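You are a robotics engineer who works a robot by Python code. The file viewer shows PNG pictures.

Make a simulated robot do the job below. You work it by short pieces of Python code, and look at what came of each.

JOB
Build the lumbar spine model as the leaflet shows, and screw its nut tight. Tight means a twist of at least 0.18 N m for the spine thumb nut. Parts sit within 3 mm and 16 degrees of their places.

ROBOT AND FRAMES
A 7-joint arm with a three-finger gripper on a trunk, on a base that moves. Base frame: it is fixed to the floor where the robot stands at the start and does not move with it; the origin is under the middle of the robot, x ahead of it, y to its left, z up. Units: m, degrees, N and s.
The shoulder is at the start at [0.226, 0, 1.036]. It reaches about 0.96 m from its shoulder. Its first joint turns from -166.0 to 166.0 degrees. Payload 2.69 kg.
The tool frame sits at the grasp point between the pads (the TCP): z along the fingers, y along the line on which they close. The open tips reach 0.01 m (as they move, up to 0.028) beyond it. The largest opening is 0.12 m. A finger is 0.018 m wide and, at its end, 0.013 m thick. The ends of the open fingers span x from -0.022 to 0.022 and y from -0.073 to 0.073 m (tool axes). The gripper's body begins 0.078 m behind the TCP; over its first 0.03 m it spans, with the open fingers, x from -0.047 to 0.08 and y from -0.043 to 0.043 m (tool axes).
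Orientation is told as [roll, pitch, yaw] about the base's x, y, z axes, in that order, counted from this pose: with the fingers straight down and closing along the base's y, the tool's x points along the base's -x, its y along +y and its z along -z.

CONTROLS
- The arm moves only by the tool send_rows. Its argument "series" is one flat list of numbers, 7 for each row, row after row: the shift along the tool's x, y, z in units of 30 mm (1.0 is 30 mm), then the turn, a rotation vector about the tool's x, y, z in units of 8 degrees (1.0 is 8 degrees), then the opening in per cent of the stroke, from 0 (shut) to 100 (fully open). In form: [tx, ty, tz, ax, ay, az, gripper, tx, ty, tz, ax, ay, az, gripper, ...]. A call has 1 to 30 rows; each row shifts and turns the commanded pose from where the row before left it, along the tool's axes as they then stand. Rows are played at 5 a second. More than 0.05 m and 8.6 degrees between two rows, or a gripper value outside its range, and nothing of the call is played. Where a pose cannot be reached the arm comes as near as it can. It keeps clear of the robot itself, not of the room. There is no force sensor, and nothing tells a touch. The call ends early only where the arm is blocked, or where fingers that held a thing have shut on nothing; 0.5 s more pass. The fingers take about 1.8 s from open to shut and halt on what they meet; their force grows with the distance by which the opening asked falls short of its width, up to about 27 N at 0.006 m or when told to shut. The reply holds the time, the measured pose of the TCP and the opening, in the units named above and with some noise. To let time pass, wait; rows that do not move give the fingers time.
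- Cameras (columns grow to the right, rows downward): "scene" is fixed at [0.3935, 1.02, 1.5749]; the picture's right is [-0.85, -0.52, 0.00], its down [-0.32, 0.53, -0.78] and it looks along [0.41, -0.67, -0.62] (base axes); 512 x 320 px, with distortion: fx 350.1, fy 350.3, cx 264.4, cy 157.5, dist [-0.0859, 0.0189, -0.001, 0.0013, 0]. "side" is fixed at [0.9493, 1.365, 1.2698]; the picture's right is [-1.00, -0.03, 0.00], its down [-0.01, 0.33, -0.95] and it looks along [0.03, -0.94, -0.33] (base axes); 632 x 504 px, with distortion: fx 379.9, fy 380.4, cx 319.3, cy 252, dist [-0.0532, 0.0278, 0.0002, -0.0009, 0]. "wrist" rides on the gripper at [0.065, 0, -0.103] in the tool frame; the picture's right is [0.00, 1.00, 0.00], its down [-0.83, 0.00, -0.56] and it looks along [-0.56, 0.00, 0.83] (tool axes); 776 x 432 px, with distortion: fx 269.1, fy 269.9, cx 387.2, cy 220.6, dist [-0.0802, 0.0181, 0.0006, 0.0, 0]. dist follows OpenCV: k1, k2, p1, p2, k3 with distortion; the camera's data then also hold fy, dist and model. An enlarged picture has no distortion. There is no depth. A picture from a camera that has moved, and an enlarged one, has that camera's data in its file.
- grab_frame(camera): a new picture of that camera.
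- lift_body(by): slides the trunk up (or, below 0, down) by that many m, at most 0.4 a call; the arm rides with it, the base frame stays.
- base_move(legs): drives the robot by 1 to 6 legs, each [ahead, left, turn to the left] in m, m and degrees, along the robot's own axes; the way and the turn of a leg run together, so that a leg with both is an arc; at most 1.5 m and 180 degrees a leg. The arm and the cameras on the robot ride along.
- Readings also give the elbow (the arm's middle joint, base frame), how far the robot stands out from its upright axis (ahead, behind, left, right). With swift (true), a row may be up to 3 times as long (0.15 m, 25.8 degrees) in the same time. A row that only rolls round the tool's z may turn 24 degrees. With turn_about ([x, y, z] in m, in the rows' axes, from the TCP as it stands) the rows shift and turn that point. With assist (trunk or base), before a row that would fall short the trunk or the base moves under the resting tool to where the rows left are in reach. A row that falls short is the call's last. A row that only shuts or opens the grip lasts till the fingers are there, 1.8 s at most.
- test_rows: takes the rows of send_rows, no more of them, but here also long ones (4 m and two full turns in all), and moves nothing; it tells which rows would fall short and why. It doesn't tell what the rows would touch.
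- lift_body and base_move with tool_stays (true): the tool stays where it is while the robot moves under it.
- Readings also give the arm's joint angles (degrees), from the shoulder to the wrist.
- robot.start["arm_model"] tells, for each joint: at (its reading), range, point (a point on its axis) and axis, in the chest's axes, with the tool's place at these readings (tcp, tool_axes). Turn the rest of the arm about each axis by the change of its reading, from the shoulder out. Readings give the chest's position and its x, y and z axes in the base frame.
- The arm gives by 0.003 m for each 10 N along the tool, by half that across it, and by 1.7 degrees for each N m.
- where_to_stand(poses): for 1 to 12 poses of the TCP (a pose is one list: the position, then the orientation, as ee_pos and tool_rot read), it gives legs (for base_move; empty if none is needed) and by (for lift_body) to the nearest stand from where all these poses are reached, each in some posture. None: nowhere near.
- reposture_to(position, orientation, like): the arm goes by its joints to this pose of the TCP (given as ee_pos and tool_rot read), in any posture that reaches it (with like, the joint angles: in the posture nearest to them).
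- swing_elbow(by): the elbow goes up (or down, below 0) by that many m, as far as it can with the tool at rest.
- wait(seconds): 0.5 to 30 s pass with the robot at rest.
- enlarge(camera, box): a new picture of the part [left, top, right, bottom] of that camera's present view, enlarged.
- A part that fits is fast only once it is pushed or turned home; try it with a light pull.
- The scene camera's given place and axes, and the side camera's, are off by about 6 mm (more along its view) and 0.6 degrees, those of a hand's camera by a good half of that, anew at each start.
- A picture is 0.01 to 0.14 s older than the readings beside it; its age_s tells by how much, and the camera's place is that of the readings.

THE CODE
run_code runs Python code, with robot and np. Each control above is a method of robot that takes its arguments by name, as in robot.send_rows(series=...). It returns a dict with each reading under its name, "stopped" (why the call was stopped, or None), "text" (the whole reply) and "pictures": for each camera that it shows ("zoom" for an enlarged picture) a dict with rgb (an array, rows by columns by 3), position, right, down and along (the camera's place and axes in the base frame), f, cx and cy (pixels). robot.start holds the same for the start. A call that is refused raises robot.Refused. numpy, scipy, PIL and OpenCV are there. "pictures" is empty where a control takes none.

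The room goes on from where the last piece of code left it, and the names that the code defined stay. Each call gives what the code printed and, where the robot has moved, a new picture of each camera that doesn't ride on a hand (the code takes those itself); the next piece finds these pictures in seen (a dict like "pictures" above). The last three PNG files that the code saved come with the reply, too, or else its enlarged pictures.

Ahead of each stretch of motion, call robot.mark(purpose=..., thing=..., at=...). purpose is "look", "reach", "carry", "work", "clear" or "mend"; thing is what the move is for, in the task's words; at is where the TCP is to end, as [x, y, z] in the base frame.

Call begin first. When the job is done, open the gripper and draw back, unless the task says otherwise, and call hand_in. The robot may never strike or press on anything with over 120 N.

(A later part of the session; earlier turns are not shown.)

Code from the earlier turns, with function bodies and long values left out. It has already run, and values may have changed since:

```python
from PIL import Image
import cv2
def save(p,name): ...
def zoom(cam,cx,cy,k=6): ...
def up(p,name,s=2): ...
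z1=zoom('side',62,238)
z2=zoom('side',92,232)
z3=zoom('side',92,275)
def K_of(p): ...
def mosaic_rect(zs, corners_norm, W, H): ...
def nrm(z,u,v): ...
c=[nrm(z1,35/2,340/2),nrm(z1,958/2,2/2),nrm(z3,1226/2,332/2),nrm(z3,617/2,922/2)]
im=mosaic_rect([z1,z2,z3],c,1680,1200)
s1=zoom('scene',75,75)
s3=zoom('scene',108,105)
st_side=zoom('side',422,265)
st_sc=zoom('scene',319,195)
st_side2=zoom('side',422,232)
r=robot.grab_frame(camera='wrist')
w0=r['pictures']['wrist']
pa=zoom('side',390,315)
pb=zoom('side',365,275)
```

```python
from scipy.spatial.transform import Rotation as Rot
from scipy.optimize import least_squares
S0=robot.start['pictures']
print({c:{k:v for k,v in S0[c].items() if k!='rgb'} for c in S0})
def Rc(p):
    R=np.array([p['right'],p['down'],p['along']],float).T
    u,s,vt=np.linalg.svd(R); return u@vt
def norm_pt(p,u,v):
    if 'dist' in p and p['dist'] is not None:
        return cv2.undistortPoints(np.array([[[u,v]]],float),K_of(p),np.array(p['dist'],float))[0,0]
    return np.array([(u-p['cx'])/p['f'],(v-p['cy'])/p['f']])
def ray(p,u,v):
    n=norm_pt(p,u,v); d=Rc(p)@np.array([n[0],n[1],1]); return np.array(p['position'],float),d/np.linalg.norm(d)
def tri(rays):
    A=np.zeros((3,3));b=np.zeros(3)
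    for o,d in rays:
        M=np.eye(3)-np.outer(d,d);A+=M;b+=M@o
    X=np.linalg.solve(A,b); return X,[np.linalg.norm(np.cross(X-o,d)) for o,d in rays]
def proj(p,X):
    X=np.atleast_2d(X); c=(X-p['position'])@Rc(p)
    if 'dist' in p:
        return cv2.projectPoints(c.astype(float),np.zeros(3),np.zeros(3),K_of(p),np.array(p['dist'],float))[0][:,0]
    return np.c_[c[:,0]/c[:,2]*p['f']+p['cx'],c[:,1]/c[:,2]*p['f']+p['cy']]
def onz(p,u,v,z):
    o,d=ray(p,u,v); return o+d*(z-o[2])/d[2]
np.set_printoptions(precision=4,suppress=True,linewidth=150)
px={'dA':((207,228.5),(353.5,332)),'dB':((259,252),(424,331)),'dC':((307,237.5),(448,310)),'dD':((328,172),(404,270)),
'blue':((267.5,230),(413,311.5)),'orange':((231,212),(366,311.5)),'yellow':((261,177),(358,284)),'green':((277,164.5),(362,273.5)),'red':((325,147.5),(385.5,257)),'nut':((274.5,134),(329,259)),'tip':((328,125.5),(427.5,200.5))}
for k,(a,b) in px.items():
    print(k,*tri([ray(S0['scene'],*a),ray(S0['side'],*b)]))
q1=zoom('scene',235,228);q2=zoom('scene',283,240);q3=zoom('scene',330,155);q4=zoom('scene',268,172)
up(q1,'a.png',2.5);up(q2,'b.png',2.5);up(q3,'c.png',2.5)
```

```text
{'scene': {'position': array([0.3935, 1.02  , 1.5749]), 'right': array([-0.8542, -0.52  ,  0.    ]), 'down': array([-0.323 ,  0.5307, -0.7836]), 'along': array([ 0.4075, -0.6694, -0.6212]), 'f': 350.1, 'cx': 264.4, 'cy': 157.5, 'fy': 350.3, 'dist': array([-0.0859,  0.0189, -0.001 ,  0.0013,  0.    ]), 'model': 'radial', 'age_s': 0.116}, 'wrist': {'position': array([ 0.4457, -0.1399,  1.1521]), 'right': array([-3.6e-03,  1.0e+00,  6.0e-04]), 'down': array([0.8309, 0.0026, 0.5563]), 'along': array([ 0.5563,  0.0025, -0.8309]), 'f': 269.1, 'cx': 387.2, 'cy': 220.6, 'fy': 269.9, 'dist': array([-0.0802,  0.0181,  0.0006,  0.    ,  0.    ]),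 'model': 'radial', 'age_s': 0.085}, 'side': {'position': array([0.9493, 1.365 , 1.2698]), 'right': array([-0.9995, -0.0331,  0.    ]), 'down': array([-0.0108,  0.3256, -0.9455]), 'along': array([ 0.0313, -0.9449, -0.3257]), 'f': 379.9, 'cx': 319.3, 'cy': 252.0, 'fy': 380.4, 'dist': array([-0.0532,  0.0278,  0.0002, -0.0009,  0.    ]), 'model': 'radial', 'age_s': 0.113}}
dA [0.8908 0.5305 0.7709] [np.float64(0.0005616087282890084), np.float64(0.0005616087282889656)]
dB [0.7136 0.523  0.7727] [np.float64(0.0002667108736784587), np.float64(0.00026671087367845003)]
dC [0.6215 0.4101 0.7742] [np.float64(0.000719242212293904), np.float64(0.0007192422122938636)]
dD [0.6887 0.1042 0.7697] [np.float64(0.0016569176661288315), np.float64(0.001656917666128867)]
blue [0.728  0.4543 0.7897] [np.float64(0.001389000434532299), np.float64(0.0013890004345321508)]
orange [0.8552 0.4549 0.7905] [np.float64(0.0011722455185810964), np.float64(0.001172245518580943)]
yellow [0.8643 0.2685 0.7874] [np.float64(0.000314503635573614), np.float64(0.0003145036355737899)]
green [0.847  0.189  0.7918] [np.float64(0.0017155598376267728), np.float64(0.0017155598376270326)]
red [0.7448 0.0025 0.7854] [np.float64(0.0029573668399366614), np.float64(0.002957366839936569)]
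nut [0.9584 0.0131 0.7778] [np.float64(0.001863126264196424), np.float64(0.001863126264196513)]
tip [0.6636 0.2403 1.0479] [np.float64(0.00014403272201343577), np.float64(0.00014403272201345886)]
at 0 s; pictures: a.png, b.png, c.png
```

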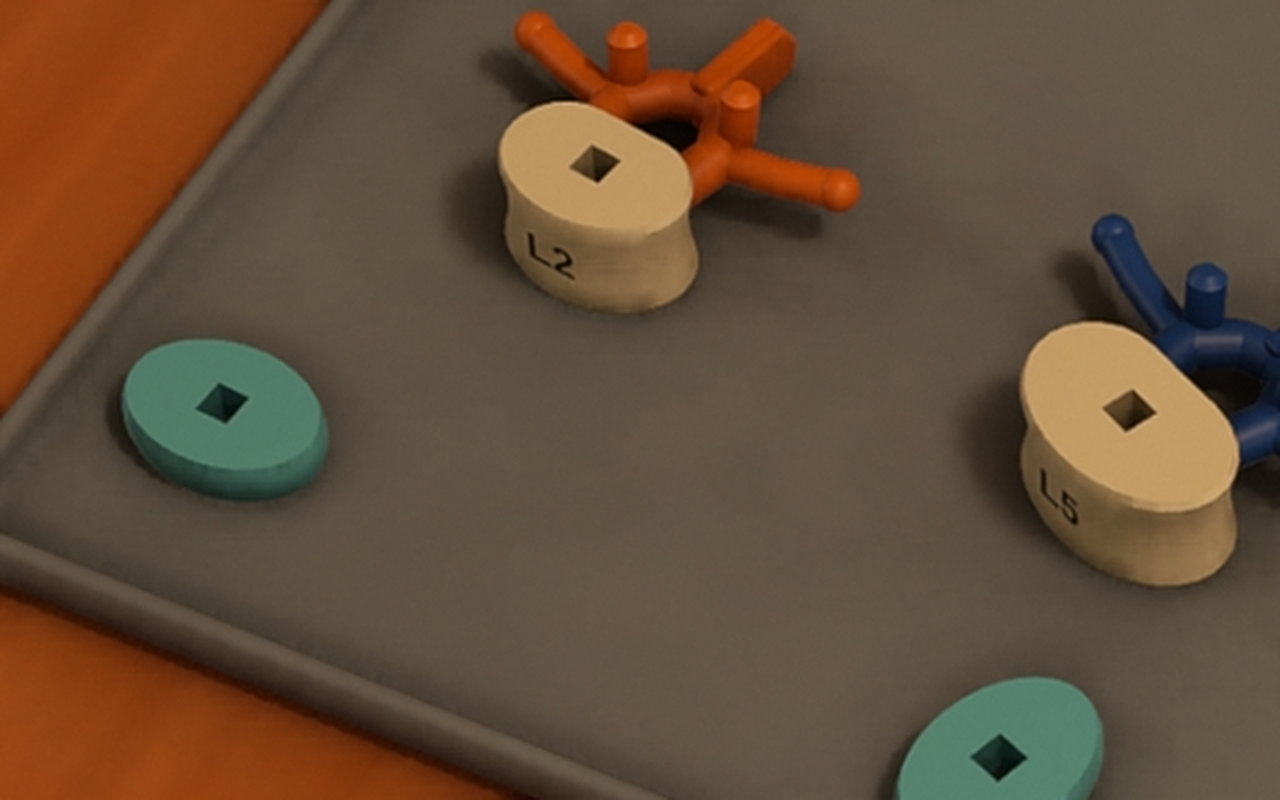

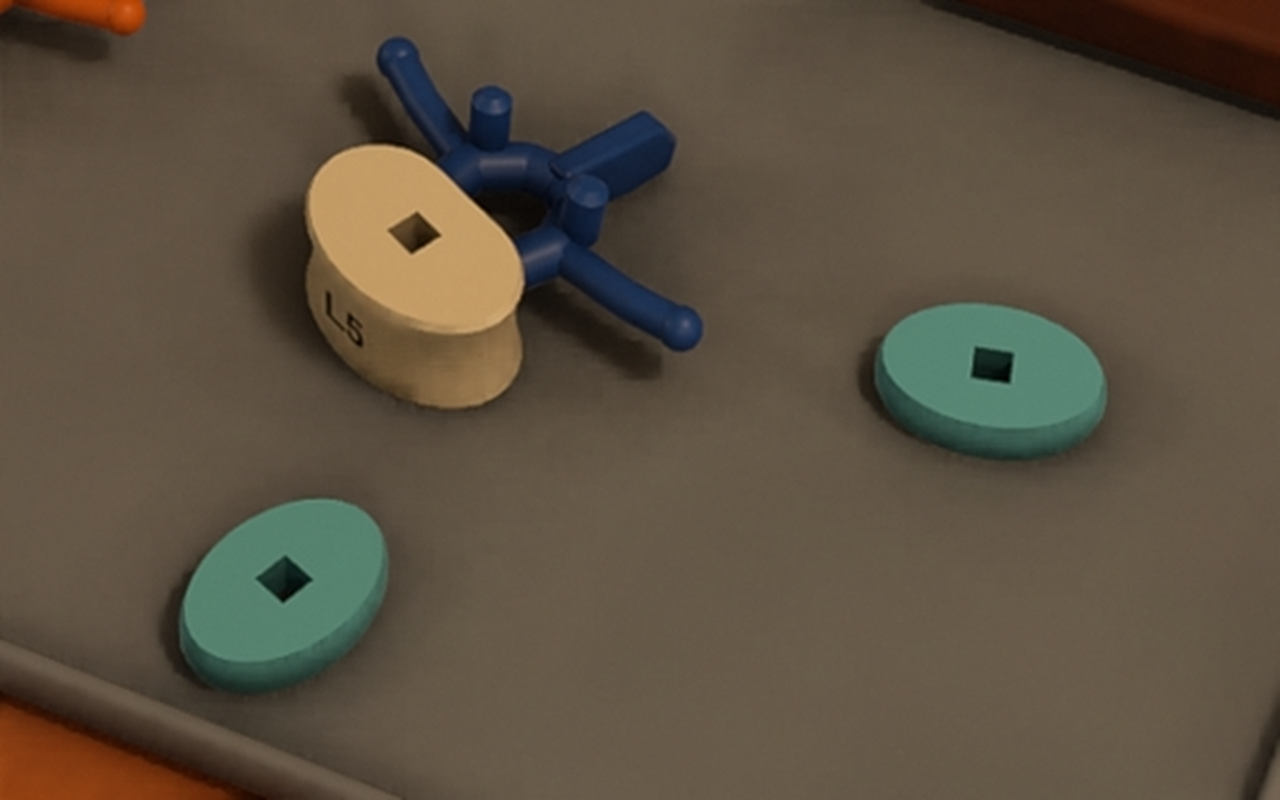

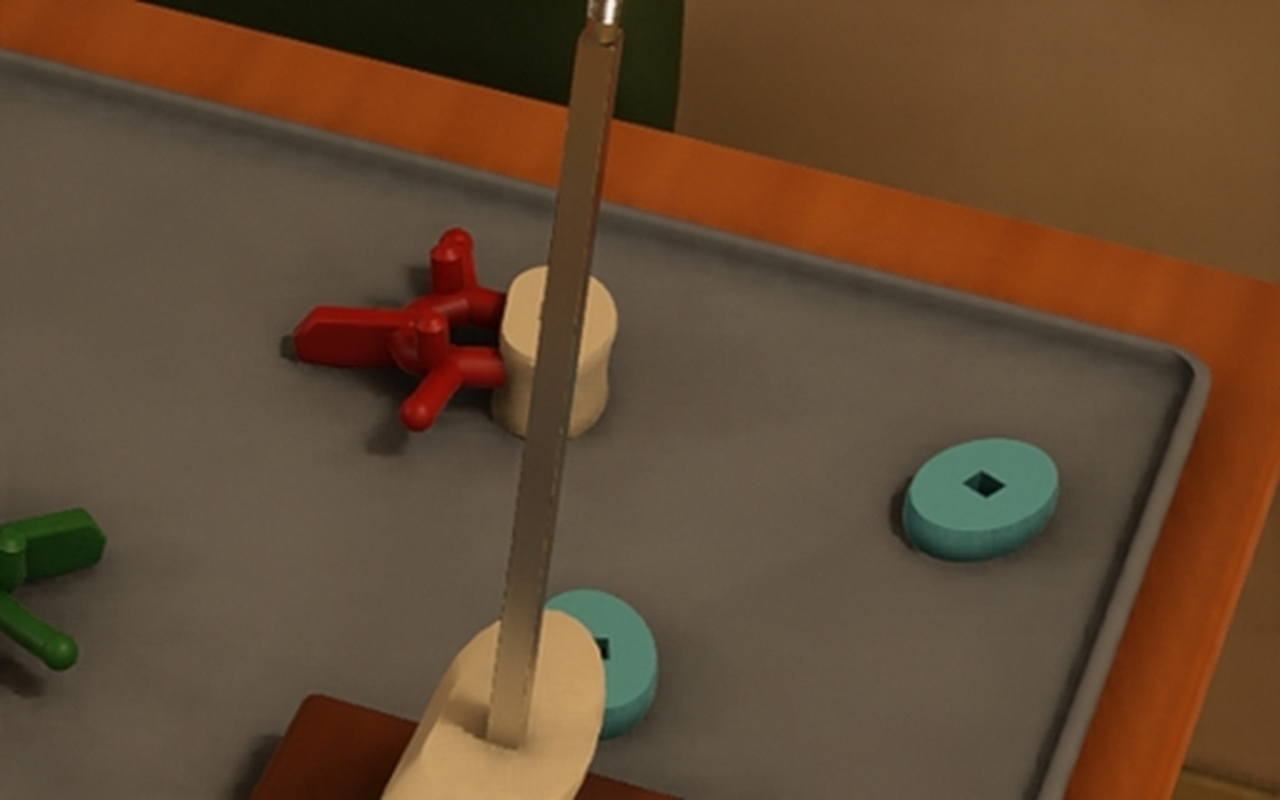

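```python
q5=zoom('scene',300,135); pc=zoom('side',450,315)
up(q4,'a.png',2.5);up(q5,'b.png',2.5);up(pc,'c.png',2)
```

```text
at 0 s; pictures: a.png, b.png, c.png
```

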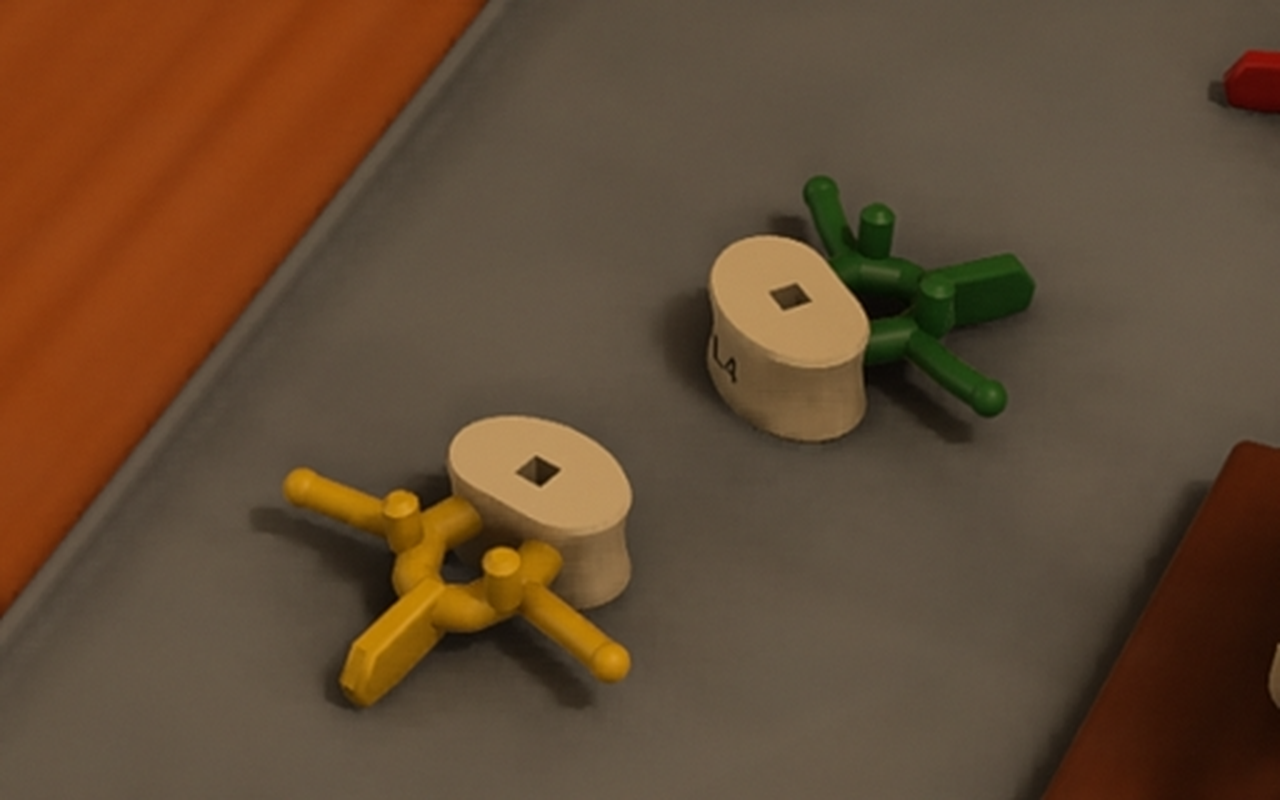

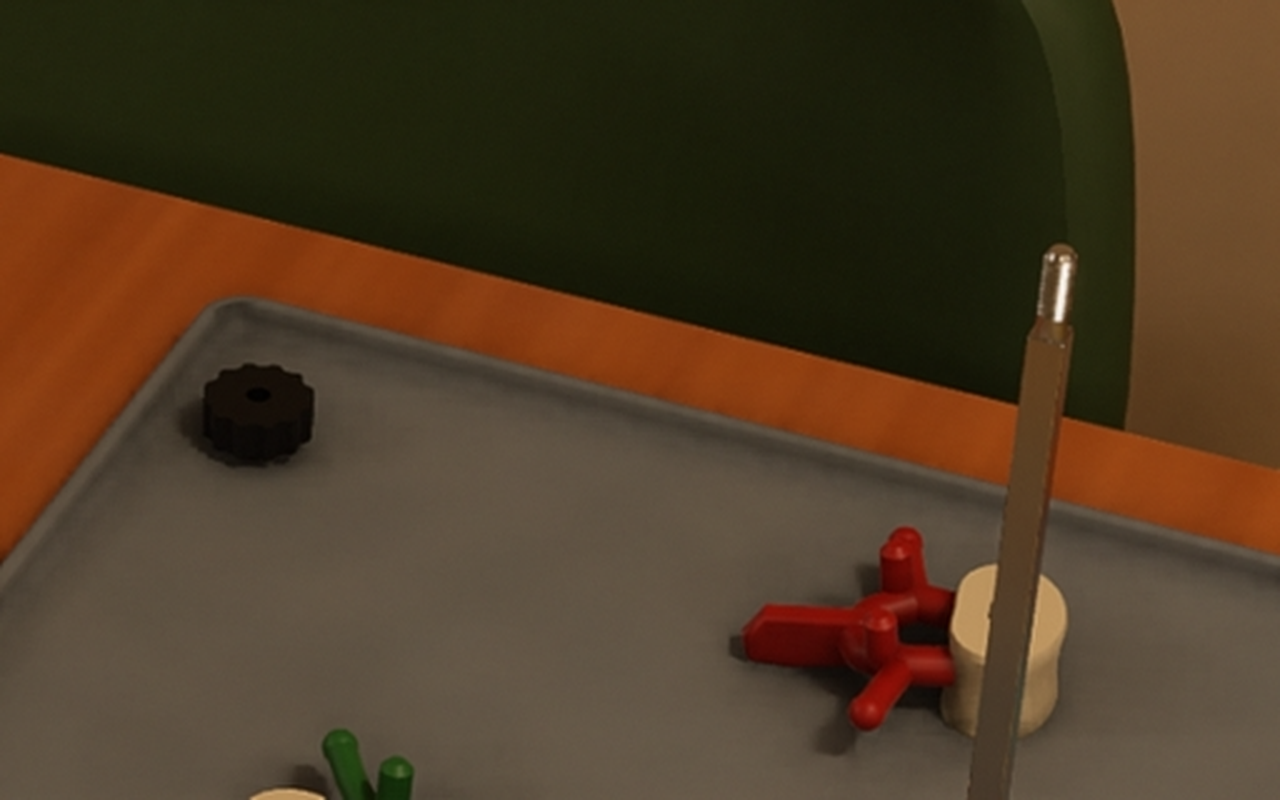

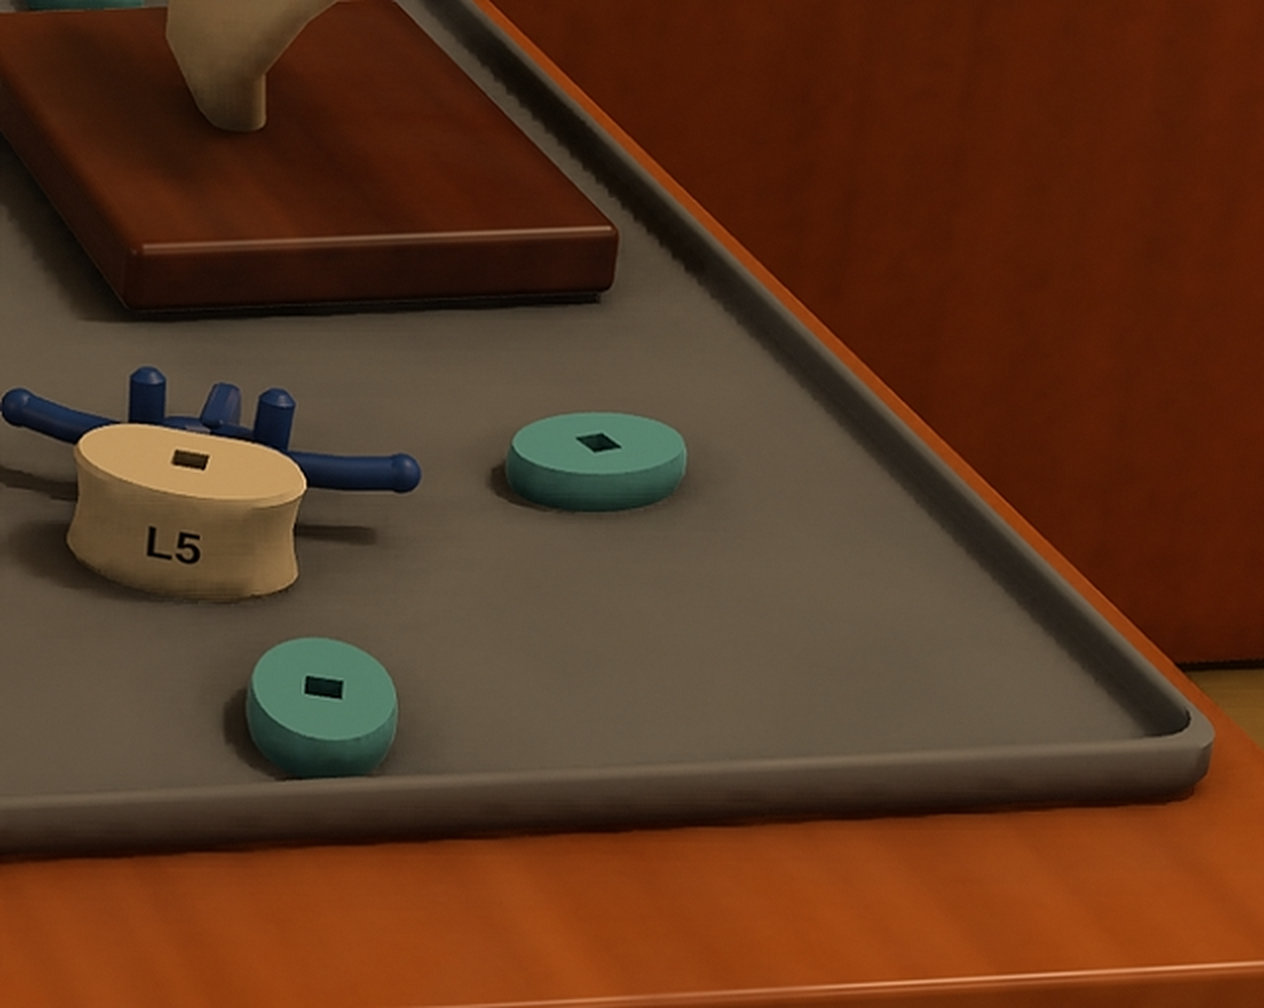

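```python
wa=zoom('wrist',480,245,5); wb=zoom('wrist',715,215,4.5); wc=zoom('wrist',465,180,6); wd=zoom('wrist',470,310,6); we=zoom('wrist',690,275,6)
up(wa,'a.png',2);up(wb,'b.png',2);up(we,'c.png',2)
print({k:v for k,v in wa.items() if k!='rgb'})
```

```text
Traceback (most recent call last):
  File "code8", line 1, in <module>
    wa=zoom('wrist',480,245,5); wb=zoom('wrist',715,215,4.5); wc=zoom('wrist',465,180,6); wd=zoom('wrist',470,310,6); we=zoom('wrist',690,275,6)
                                   ~~~~^^^^^^^^^^^^^^^^^^^^^
  File "code2", line 4, in zoom
    r=robot.enlarge(camera=cam,box=[cx-w,cy-h,cx+w,cy+h]); p=r['pictures']['zoom']; return p
Refused: 801.2222222222222 is not a number from 0 to 776
at 0 s; pictures: 024_zoom.png
```

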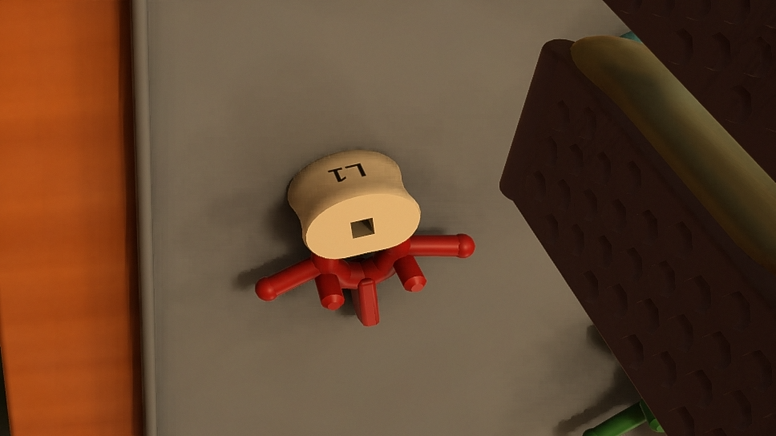

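```python
def zoom(cam,cx,cy,k=6):
    W,H={'scene':(512,320),'side':(632,504),'wrist':(776,432)}[cam]
    w,h=W/k/2,H/k/2
    cx=float(np.clip(cx,w+.01,W-w-.01));cy=float(np.clip(cy,h+.01,H-h-.01))
    r=robot.enlarge(camera=cam,box=[cx-w,cy-h,cx+w,cy+h]); p=r['pictures']['zoom']; p['cam']=cam; return p
wb=zoom('wrist',715,210,5); wc=zoom('wrist',465,180,6); wd=zoom('wrist',470,310,6); we=zoom('wrist',690,275,6)
up(wb,'a.png',2);up(we,'b.png',2)
Image.fromarray(np.vstack([wc['rgb'],wd['rgb']])).save('c.png')
for z in (wa,wb,wc): print({k:v for k,v in z.items() if k!='rgb'},z['rgb'].shape)
print(robot.enlarge(camera='wrist',box=[0,0,100,100]).keys())
```

```text
{'position': array([ 0.4457, -0.1399,  1.1521]), 'right': array([-0.0036,  1.    ,  0.0006]), 'down': array([0.8309, 0.0026, 0.5563]), 'along': array([ 0.5563,  0.0025, -0.8309]), 'f': 1294.1, 'cx': -73.4, 'cy': 96.9, 'age_s': 0.085} (436, 776, 3)
{'position': array([ 0.4457, -0.1399,  1.1521]), 'right': array([-0.0036,  1.    ,  0.0006]), 'down': array([0.8309, 0.0026, 0.5563]), 'along': array([ 0.5563,  0.0025, -0.8309]), 'f': 1167.1, 'cx': -1072.2, 'cy': 270.2, 'age_s': 0.085, 'cam': 'wrist'} (436, 776, 3)
{'position': array([ 0.4457, -0.1399,  1.1521]), 'right': array([-0.0036,  1.    ,  0.0006]), 'down': array([0.8309, 0.0026, 0.5563]), 'along': array([ 0.5563,  0.0025, -0.8309]), 'f': 1563.2, 'cx': -76.1, 'cy': 459.7, 'age_s': 0.085, 'cam': 'wrist'} (436, 776, 3)
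dict_keys(['stopped', 'text', '3.94 times; it has an f, cx and cy of its own', 'pictures'])
at 0 s; pictures: a.png, b.png, c.png
```

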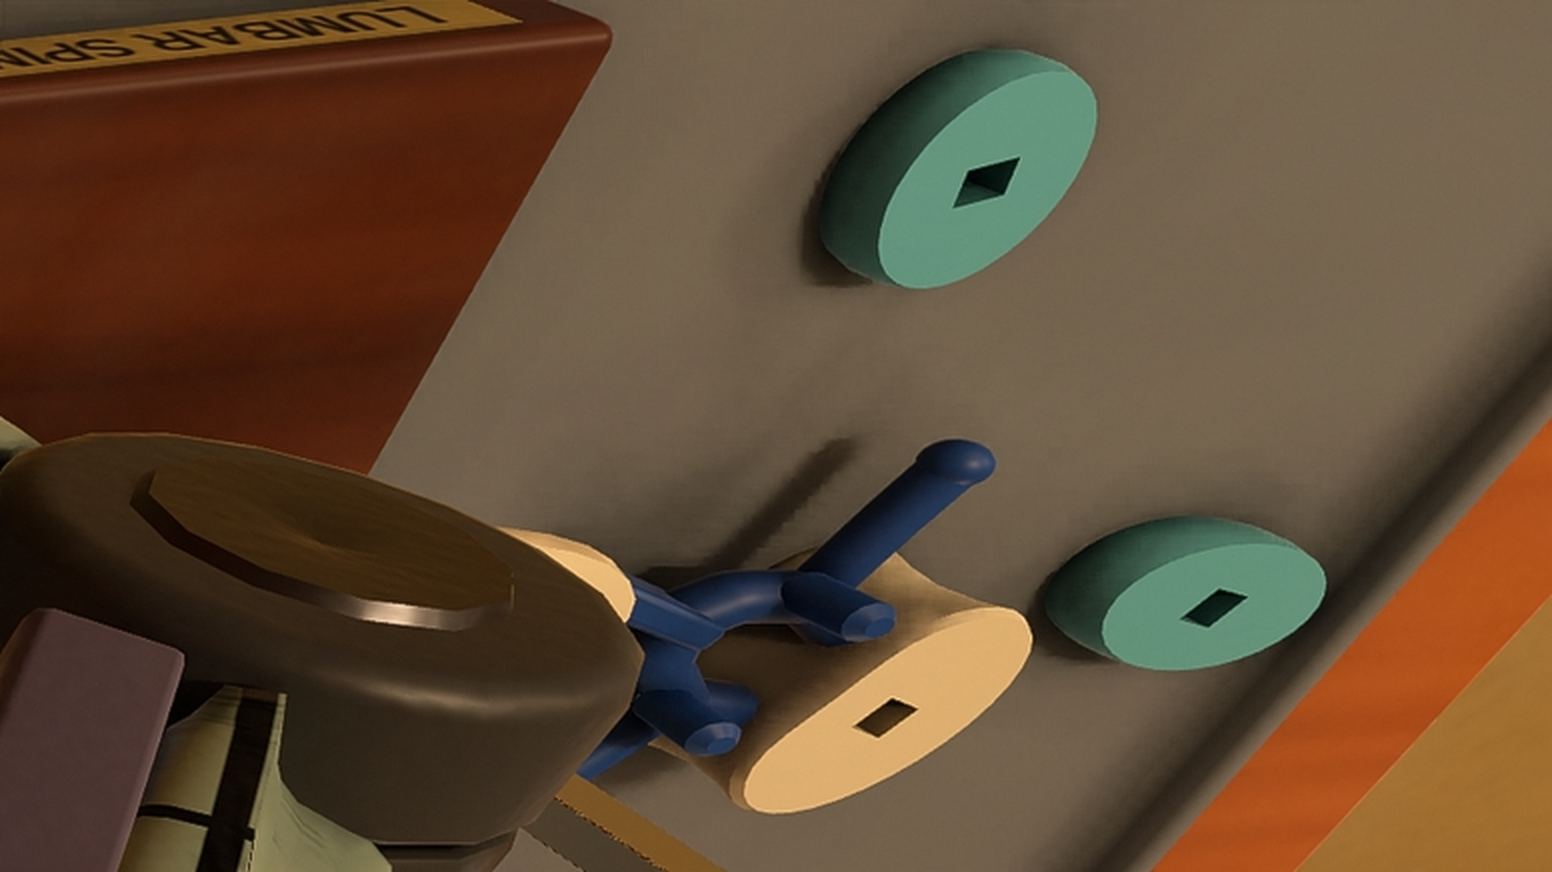

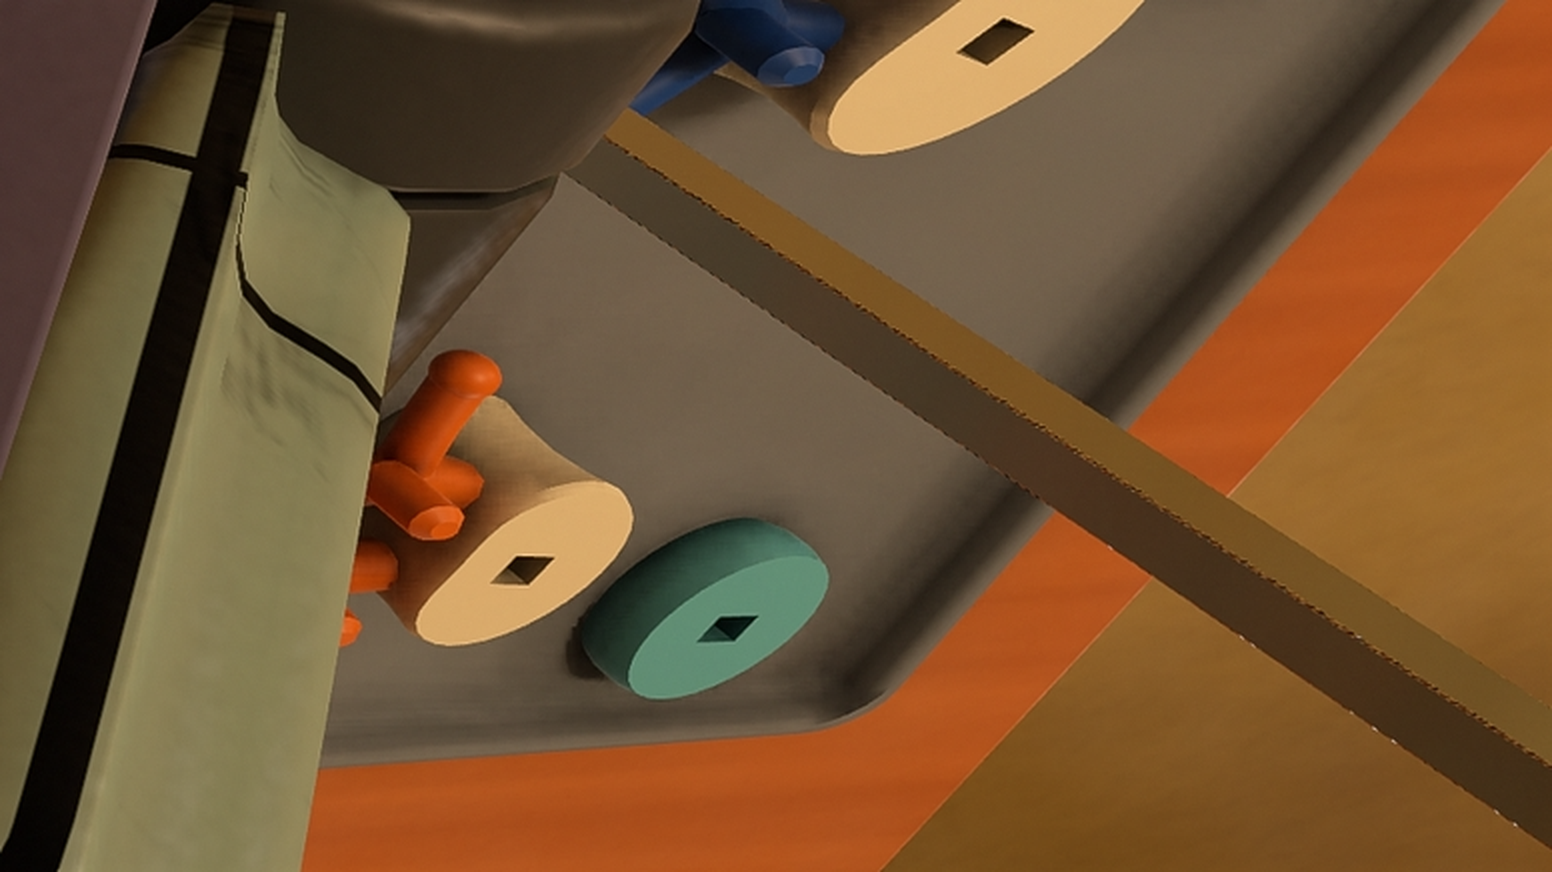

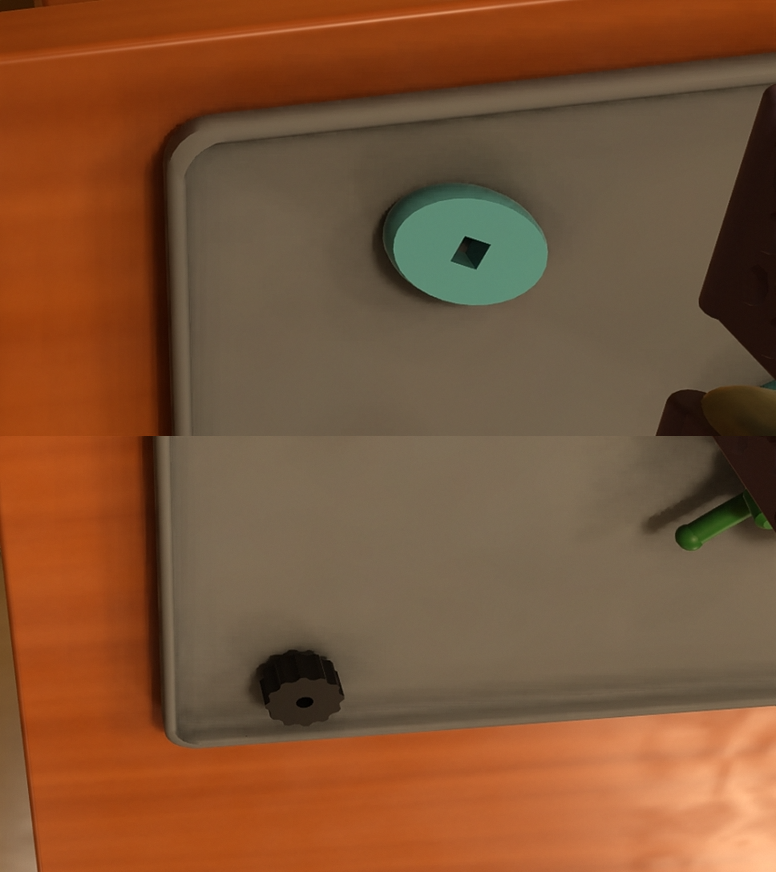

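```python
for z in (q1,q2,q3,q4,q5,st_sc): z['cam']='scene'
for z in (pa,pb,pc,st_side,st_side2): z['cam']='side'
wa['cam']='wrist'
for z in (wa,wb,wc,wd,we): z['st']=0
OBS=[]
def add(p,s,**pts):
    for k,(U,V) in pts.items(): OBS.append((p,k,(U+.5)/s-.5,(V+.5)/s-.5))
add(q1,2.5,dA=(222,402.5),orange=(595,163.5),blue=(1129.5,410.5),dB=(999,757.5),oB1=(534,31),oB2=(839,189.5),bB1=(1112,235))
add(q2,2.5,dC=(992,365),bB2=(681,328))
add(q3,2.5,dE=(984,484),rB2=(417,413),rB1=(456,244))
add(q4,2.5,yellow=(538,471),green=(790.5,296),yB1=(302,487),yB2=(610,662),gB1=(820,193),gB2=(988,398))
add(q5,2.5,nut=(259,394.5),tip=(1060,253))
add(pa,2,dA=(202,703.5),dB=(1042.5,693),orange=(341.5,459.5),blue=(906.5,463),oB1=(162,432),oB2=(510,444),bB1=(733,409.5),bB2=(1121,476))
add(pb,2,nut=(199.5,314.5),red=(878,287),green=(594.5,488.5),yellow=(549,607.5),yB1=(366,677.5),yB2=(717.5,702),gB1=(515,457.5),gB2=(778,520),rB2=(841,363),rB1=(747,288))
add(pc,2,dC=(598.5,442))
add(st_side2,2,tip=(699,124),dD=(416,960.5))
add(wa,1,red=(362.5,228),rB1=(266.5,289),rB2=(463,245.5))
add(wb,2,dC=(986,182),dB=(1214,607.5),blue=(886,718),bB2=(956,462))
add(we,2,orange=(523,570),dA=(727.5,628.5),oB2=(465,375))
add(wc,1,dE=(470.5,252.5))
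add(wd,1,nut=(304.5,702-436),gB1=(689,537-436))
CAL={c:np.zeros(6) for c in('scene','side','wrist')}
def corr(p,c=None,extra=None):
    c=CAL[p['cam']] if c is None else c
    R=Rc(p); o=np.array(p['position'])+R@c[:3]; R=R@Rot.from_rotvec(c[3:]).as_matrix()
    if extra is not None:
        o=o+extra[:3]; R=Rot.from_rotvec(extra[3:]).as_matrix()@R
    return o,R
def cp(p):
    o,R=corr(p); q=dict(p); q['position']=o;q['right'],q['down'],q['along']=R.T; return q
def BA(extra_res=None,verbose=True):
    names=sorted({o[1] for o in OBS if sum(1 for q in OBS if q[1]==o[1])>1})
    obs=[o for o in OBS if o[1] in names]
    X0=np.array([tri([ray(cp(o[0]),o[2],o[3]) for o in obs if o[1]==n])[0] for n in names])
    cams=['scene','side','wrist']
    def un(x):
        return {c:x[6*i:6*i+6] for i,c in enumerate(cams)},dict(zip(names,x[18:].reshape(-1,3)))
    def res(x,show=False):
        C,P=un(x);r=[]
        for p,n,u,v in obs:
            o,R=corr(p,C[p['cam']]);c=(P[n]-o)@R
            e=(c[:2]/c[2]-norm_pt(p,u,v))*p['f']; r+=list(e/0.5)
            if show and np.abs(e).max()>0.8: print(p['cam'],n,e)
        for c in cams:
            k=0.55 if c=='wrist' else 1
            r+=list(C[c][:3]/(np.array([.004,.004,.007])*k))+list(C[c][3:]/(np.radians(.4)*k))
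        zs=np.array([P[n][2] for n in('dA','dB','dC','dE')]); r+=list((zs-zs.mean())/0.0002)
        return np.array(r)
    s=least_squares(res,np.r_[np.concatenate([CAL[c] for c in cams]),X0.ravel()],x_scale=1e-3)
    C,P=un(s.x);res(s.x,True);CAL.update(C);print('cost',s.cost,len(s.fun))
    return P
P=BA()
for k,v in P.items(): print(k,v)
for c in CAL: print(c,CAL[c][:3]*1000,np.degrees(CAL[c][3:]))
for i in range(4):
    r=robot.grab_frame(camera='wrist'); print(r.keys(),{k:v for k,v in r['pictures']['wrist'].items() if k in('position','right','down')})
```

```text
cost 6.093455505856659 128
bB1 [0.7561 0.4091 0.7815]
bB2 [0.6732 0.4398 0.7814]
blue [0.7254 0.4537 0.7914]
dA [0.8878 0.5344 0.7754]
dB [0.7105 0.5256 0.7754]
dC [0.6193 0.4118 0.7754]
dE [0.6294 0.0071 0.7755]
gB1 [0.8612 0.1402 0.7816]
gB2 [0.7905 0.1866 0.782 ]
green [0.8423 0.1887 0.7919]
nut [0.9536 0.0193 0.7812]
oB1 [0.8909 0.4242 0.7818]
oB2 [0.8107 0.4278 0.7816]
orange [0.8522 0.4552 0.7915]
rB1 [ 0.778  -0.0081  0.7818]
rB2 [0.7567 0.0613 0.782 ]
red [0.7403 0.0183 0.7917]
tip [0.6597 0.2454 1.0532]
yB1 [0.9092 0.2954 0.7822]
yB2 [0.8199 0.3076 0.7819]
yellow [0.8606 0.2718 0.7919]
scene [ 2.0521 -2.7646 -2.6542] [-0.1743 -0.0422  0.0278]
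side [-0.3946 -0.9138 -2.4329] [0.0996 0.1698 0.2239]
wrist [ 0.4484 -0.4334  3.3795] [0.2244 0.1677 0.108 ]
dict_keys(['stopped', 'text', 'taken', 'pictures']) {'position': array([ 0.4457, -0.1399,  1.1521]), 'right': array([-0.0036,  1.    ,  0.0006]), 'down': array([0.8309, 0.0026, 0.5563])}
dict_keys(['stopped', 'text', 'taken', 'pictures']) {'position': array([ 0.4457, -0.1399,  1.1521]), 'right': array([-0.0036,  1.    ,  0.0006]), 'down': array([0.8309, 0.0026, 0.5563])}
dict_keys(['stopped', 'text', 'taken', 'pictures']) {'position': array([ 0.4457, -0.1399,  1.1521]), 'right': array([-0.0036,  1.    ,  0.0006]), 'down': array([0.8309, 0.0026, 0.5563])}
dict_keys(['stopped', 'text', 'taken', 'pictures']) {'position': array([ 0.4457, -0.1399,  1.1521]), 'right': array([-0.0036,  1.    ,  0.0006]), 'down': array([0.8309, 0.0026, 0.5563])}
at 0 s; pictures: none, as the robot has not moved
```

```python
def ortho(p,c,half=0.035,res=1e-4,ax=None):
    """top view of the plane through c; picture's right = ax[0], up = ax[1]"""
    q=cp(p); n=int(round(2*half/res))+1
    ex,ey=(np.array([1.,0,0]),np.array([0,1.,0])) if ax is None else ax
    g=(np.arange(n)-(n-1)/2)*res
    X=np.array(c)+g[None,:,None]*ex-g[:,None,None]*ey
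    uv=proj(q,X.reshape(-1,3)).reshape(n,n,2).astype(np.float32)
    return cv2.remap(p['rgb'],uv[...,0],uv[...,1],cv2.INTER_CUBIC)
def face(p,c,tol=14,half=0.035,res=1e-4,ax=None):
    im=ortho(p,c,half,res,ax); n=im.shape[0]; m=n//2
    f=cv2.GaussianBlur(im.astype(np.float32),(0,0),1.5)
    yy,xx=np.mgrid[:n,:n]; rr=np.hypot(xx-m,yy-m)*res
    col=np.median(f[(rr>.008)&(rr<.0105)],axis=0)
    g=f.sum(2); lo=np.percentile(g[rr<.003],70); 
    hole=((g<(col.sum()+lo)/2)&(rr<.008)).astype(np.uint8)
    cs,_=cv2.findContours(hole,cv2.RETR_EXTERNAL,cv2.CHAIN_APPROX_NONE); h=max(cs,key=cv2.contourArea)[:,0].astype(float)
    h=np.c_[h[:,0]-m,m-h[:,1]]*res
    best=None
    for a0 in (0,.4,.8,1.2):
        def rs(x):
            ca,sa=np.cos(x[2]),np.sin(x[2]);d=h-x[:2]
            return np.maximum(abs(d@[ca,sa]),abs(d@[-sa,ca]))-x[3]
        s=least_squares(rs,[*h.mean(0),a0,.004],loss='soft_l1',f_scale=1e-4,x_scale=[1e-3,1e-3,.1,1e-3])
        if best is None or s.cost<best.cost: best=s
    mk=(np.abs(f-col).max(2)<tol).astype(np.uint8); mk=cv2.morphologyEx(mk,cv2.MORPH_OPEN,np.ones((5,5),np.uint8))
    cs,_=cv2.findContours(mk,cv2.RETR_EXTERNAL,cv2.CHAIN_APPROX_NONE); o=max(cs,key=cv2.contourArea)
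    M=cv2.moments(o); cov=np.array([[M['mu20'],-M['mu11']],[-M['mu11'],M['mu02']]])/M['m00']; w,v=np.linalg.eigh(cov)
    out=dict(hc=best.x[:2]*1000,ha=round(np.degrees(best.x[2])%90,1),hs=round(best.x[3]*2000+.1,2),oc=np.array([M['m10']/M['m00']-m,m-M['m01']/M['m00']])*res*1000,ax=4*np.sqrt(w)*res*1000,oa=round(np.degrees(np.arctan2(v[1,1],v[0,1]))%180,1))
    im=im.copy();cv2.drawContours(im,[o],-1,(255,0,0),1)
    return out,im
L=[('dA',q1),('dA',pa),('dA',we),('dB',q2),('dB',pc),('dB',wb),('dC',q2),('dC',pc),('dC',wb),('dD',st_side),('dE',q3),('dE',wc),('blue',q2),('green',q4),('yellow',q4),('orange',q1),('red',wa)]
ims=[]
for n,p in L:
    c=P[n] if n in P else onz(cp(st_side2),(416.5)/2-.5,961/2-.5,0.7754)
    P[n]=c
    o,im=face(p,c); print(n,p['cam'],o); ims.append(cv2.resize(im,(280,280),interpolation=cv2.INTER_AREA))
ims.append(ims[0]*0)
Image.fromarray(np.vstack([np.hstack(ims[i:i+6]) for i in(0,6,12)])).save('a.png')
print(P['dD'])
for n,k in (('blue','b'),('green','g'),('yellow','y'),('orange','o'),('red','r')):
    a,b=P[k+'B1'],P[k+'B2']; d=b-a; nrm_=np.array([d[1],-d[0]]); mid=((a+b)/2-P[n])[:2]
    if nrm_@mid<0: nrm_=-nrm_
    print(n,np.degrees(np.arctan2(nrm_[1],nrm_[0])),np.linalg.norm(d),np.linalg.norm(mid))
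# rod heights
def onvert(p,U,V,s,xy):
    o,d=ray(cp(p),(U+.5)/s-.5,(V+.5)/s-.5); t=((np.array(xy)-o[:2])@d[:2])/(d[:2]@d[:2]); return o+t*d
T=P['tip']
print('shoulder',onvert(st_side2,694,194,2,T[:2]),'foot',onvert(st_side2,633,845,2,T[:2]))
print('foot tri',tri([ray(cp(st_side2),633/2,845/2),ray(cp(st_sc),671/2.5,135/2.5)]))
cs={'a':((470,846),(231,551)),'b':((952,823),(815,733)),'c':((730,594),(1014,255)),'d':((299,610),(476,98))}
for k,(a,b) in cs.items(): print(k,tri([ray(cp(st_side),a[0]/2,a[1]/2),ray(cp(st_sc),b[0]/2.5,b[1]/2.5)]))
```

```text
dA scene {'hc': array([-0.0684,  0.1066]), 'ha': np.float64(1.8), 'hs': np.float64(7.6), 'oc': array([-0.2448,  0.1902]), 'ax': array([29.0063, 42.6327]), 'oa': np.float64(1.9)}
dA side {'hc': array([ 0.0169, -0.0578]), 'ha': np.float64(1.7), 'hs': np.float64(7.64), 'oc': array([-0.0805,  0.0148]), 'ax': array([28.951 , 42.6127]), 'oa': np.float64(0.9)}
dA wrist {'hc': array([-0.1045, -0.1574]), 'ha': np.float64(2.1), 'hs': np.float64(7.51), 'oc': array([-0.3011, -0.3519]), 'ax': array([28.6688, 42.4709]), 'oa': np.float64(1.2)}
dB scene {'hc': array([ 0.2426, -0.0468]), 'ha': np.float64(74.7), 'hs': np.float64(7.58), 'oc': array([0.1438, 0.0004]), 'ax': array([29.2764, 42.2418]), 'oa': np.float64(74.6)}
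dB side {'hc': array([0.2136, 0.0115]), 'ha': np.float64(74.5), 'hs': np.float64(7.69), 'oc': array([0.1994, 0.1804]), 'ax': array([29.2086, 42.1899]), 'oa': np.float64(75.7)}
dB wrist {'hc': array([-0.0178, -0.1678]), 'ha': np.float64(74.8), 'hs': np.float64(7.51), 'oc': array([-0.1546, -0.5166]), 'ax': array([29.2108, 41.5749]), 'oa': np.float64(75.3)}
dC scene {'hc': array([ 0.1275, -0.0356]), 'ha': np.float64(19.9), 'hs': np.float64(7.59), 'oc': array([-0.0007, -0.0005]), 'ax': array([29.0322, 42.4999]), 'oa': np.float64(19.1)}
dC side {'hc': array([0.2315, 0.1843]), 'ha': np.float64(19.7), 'hs': np.float64(7.65), 'oc': array([0.1625, 0.2498]), 'ax': array([29.1081, 42.0491]), 'oa': np.float64(18.1)}
dC wrist {'hc': array([-0.0631, -0.075 ]), 'ha': np.float64(19.9), 'hs': np.float64(7.57), 'oc': array([-0.1173, -0.1415]), 'ax': array([29.0553, 42.426 ]), 'oa': np.float64(19.3)}
dD side {'hc': array([ 0.1456, -0.5898]), 'ha': np.float64(25.8), 'hs': np.float64(7.63), 'oc': array([ 0.1507, -0.679 ]), 'ax': array([28.7075, 42.4182]), 'oa': np.float64(117.4)}
dE scene {'hc': array([-0.0831, -0.1355]), 'ha': np.float64(70.8), 'hs': np.float64(7.44), 'oc': array([-0.108 ,  0.0367]), 'ax': array([29.1755, 42.3207]), 'oa': np.float64(72.1)}
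dE wrist {'hc': array([-0.0041, -0.0658]), 'ha': np.float64(71.6), 'hs': np.float64(7.66), 'oc': array([-0.0356, -0.0376]), 'ax': array([29.2625, 42.4531]), 'oa': np.float64(71.9)}
blue scene {'hc': array([ 0.105 , -0.0732]), 'ha': np.float64(69.5), 'hs': np.float64(7.6), 'oc': array([-0.2505,  1.289 ]), 'ax': array([30.9953, 51.9738]), 'oa': np.float64(160.0)}
green scene {'hc': array([-0.0012,  0.3005]), 'ha': np.float64(57.8), 'hs': np.float64(7.61), 'oc': array([-0.2334,  1.846 ]), 'ax': array([29.9577, 49.3286]), 'oa': np.float64(147.6)}
yellow scene {'hc': array([-0.1279,  0.1017]), 'ha': np.float64(81.9), 'hs': np.float64(7.61), 'oc': array([-0.9736, -0.3412]), 'ax': array([29.1655, 46.7404]), 'oa': np.float64(171.2)}
orange scene {'hc': array([-0.1022,  0.0403]), 'ha': np.float64(86.8), 'hs': np.float64(7.58), 'oc': array([-0.8478,  1.2462]), 'ax': array([27.9289, 44.2621]), 'oa': np.float64(176.5)}
red wrist {'hc': array([-0.1243, -0.1535]), 'ha': np.float64(16.9), 'hs': np.float64(7.66), 'oc': array([-1.2746, -0.3656]), 'ax': array([27.0899, 40.3411]), 'oa': np.float64(108.6)}
[0.6867 0.1133 0.7754]
blue -110.31883109709952 0.08839137742505744 0.03115085134846304
green -123.26646822070497 0.08459052049862814 0.030183473273585004
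yellow 82.1969566878863 0.09010517695788146 0.029945128874954274
orange -92.56273847961235 0.08022227354944075 0.029284836656020722
red 17.075414296769292 0.07264887390437376 0.028325760020178524
shoulder [0.6594 0.2455 1.0355] foot [0.6597 0.2454 0.861 ]
foot tri (array([0.6594, 0.2436, 0.8604]), [np.float64(0.00030493275150878223), np.float64(0.0003049327515088256)])
a (array([0.7131, 0.3294, 0.7852]), [np.float64(0.0003001303175699717), np.float64(0.00030013031756992496)])
b (array([0.5884, 0.3138, 0.7859]), [np.float64(7.788929320413744e-05), np.float64(7.788929320415284e-05)])
c (array([0.606 , 0.1595, 0.7858]), [np.float64(0.00031348339684344583), np.float64(0.0003134833968435052)])
d (array([0.7315, 0.1738, 0.7856]), [np.float64(0.0002496426446000613), np.float64(0.0002496426445999872)])
at 0 s; pictures: a.png
```

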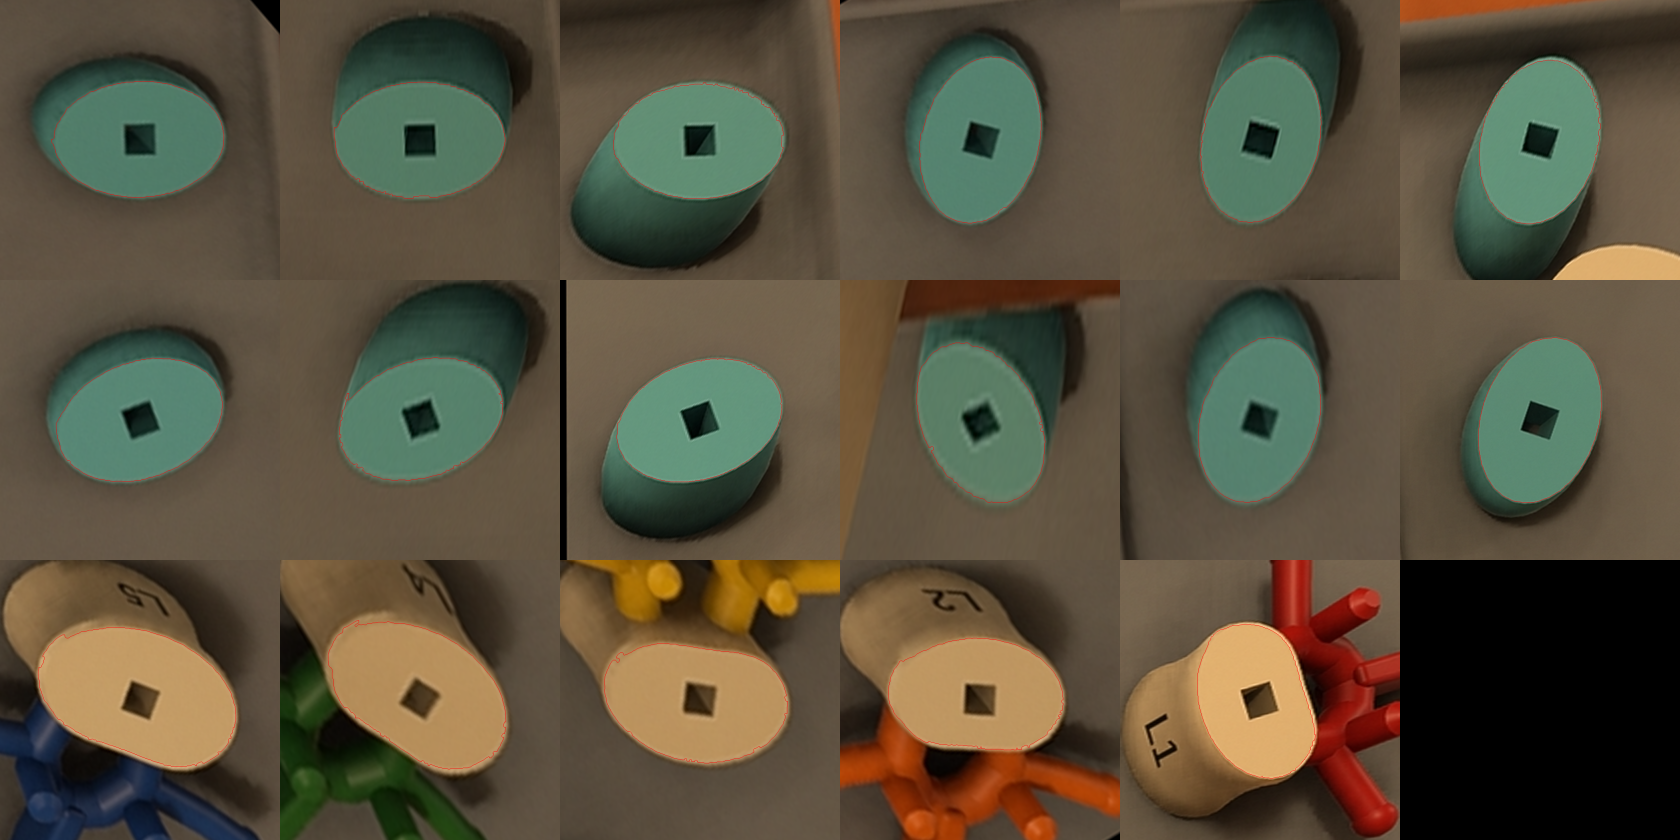

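```python
g1=zoom('side',470,150,6); g2=zoom('scene',420,75,6); g3=zoom('scene',455,50,3)
up(g1,'a.png',2);up(g2,'b.png',2.5);up(g3,'c.png',2.5)
r=robot.test_rows(series=[-2,5,0,0,0,0,100]); print(r)
poses=[[*P['dA'][:2],0.79,0,0,1.8],[*P['nut'][:2],0.79,0,0,0],[*P['yellow'][:2],0.8,0,0,82],[*P['blue'][:2],0.8,0,0,-110],[0.66,0.245,1.1,0,0,6.7]]
print(robot.where_to_stand(poses=[[float(a) for a in p] for p in poses]))
```

```text
{'stopped': None, 'text': 'every row is in reach', 'every row is in reach': '', 'pictures': {}}
{'stopped': None, 'text': 'legs: [[0.225, 0.15, 0.0]]\nby: 0.0', 'legs': [[0.225, 0.15, 0.0]], 'by': 0.0, 'pictures': {}}
at 0 s; pictures: scene, side, a.png, b.png, c.png
```

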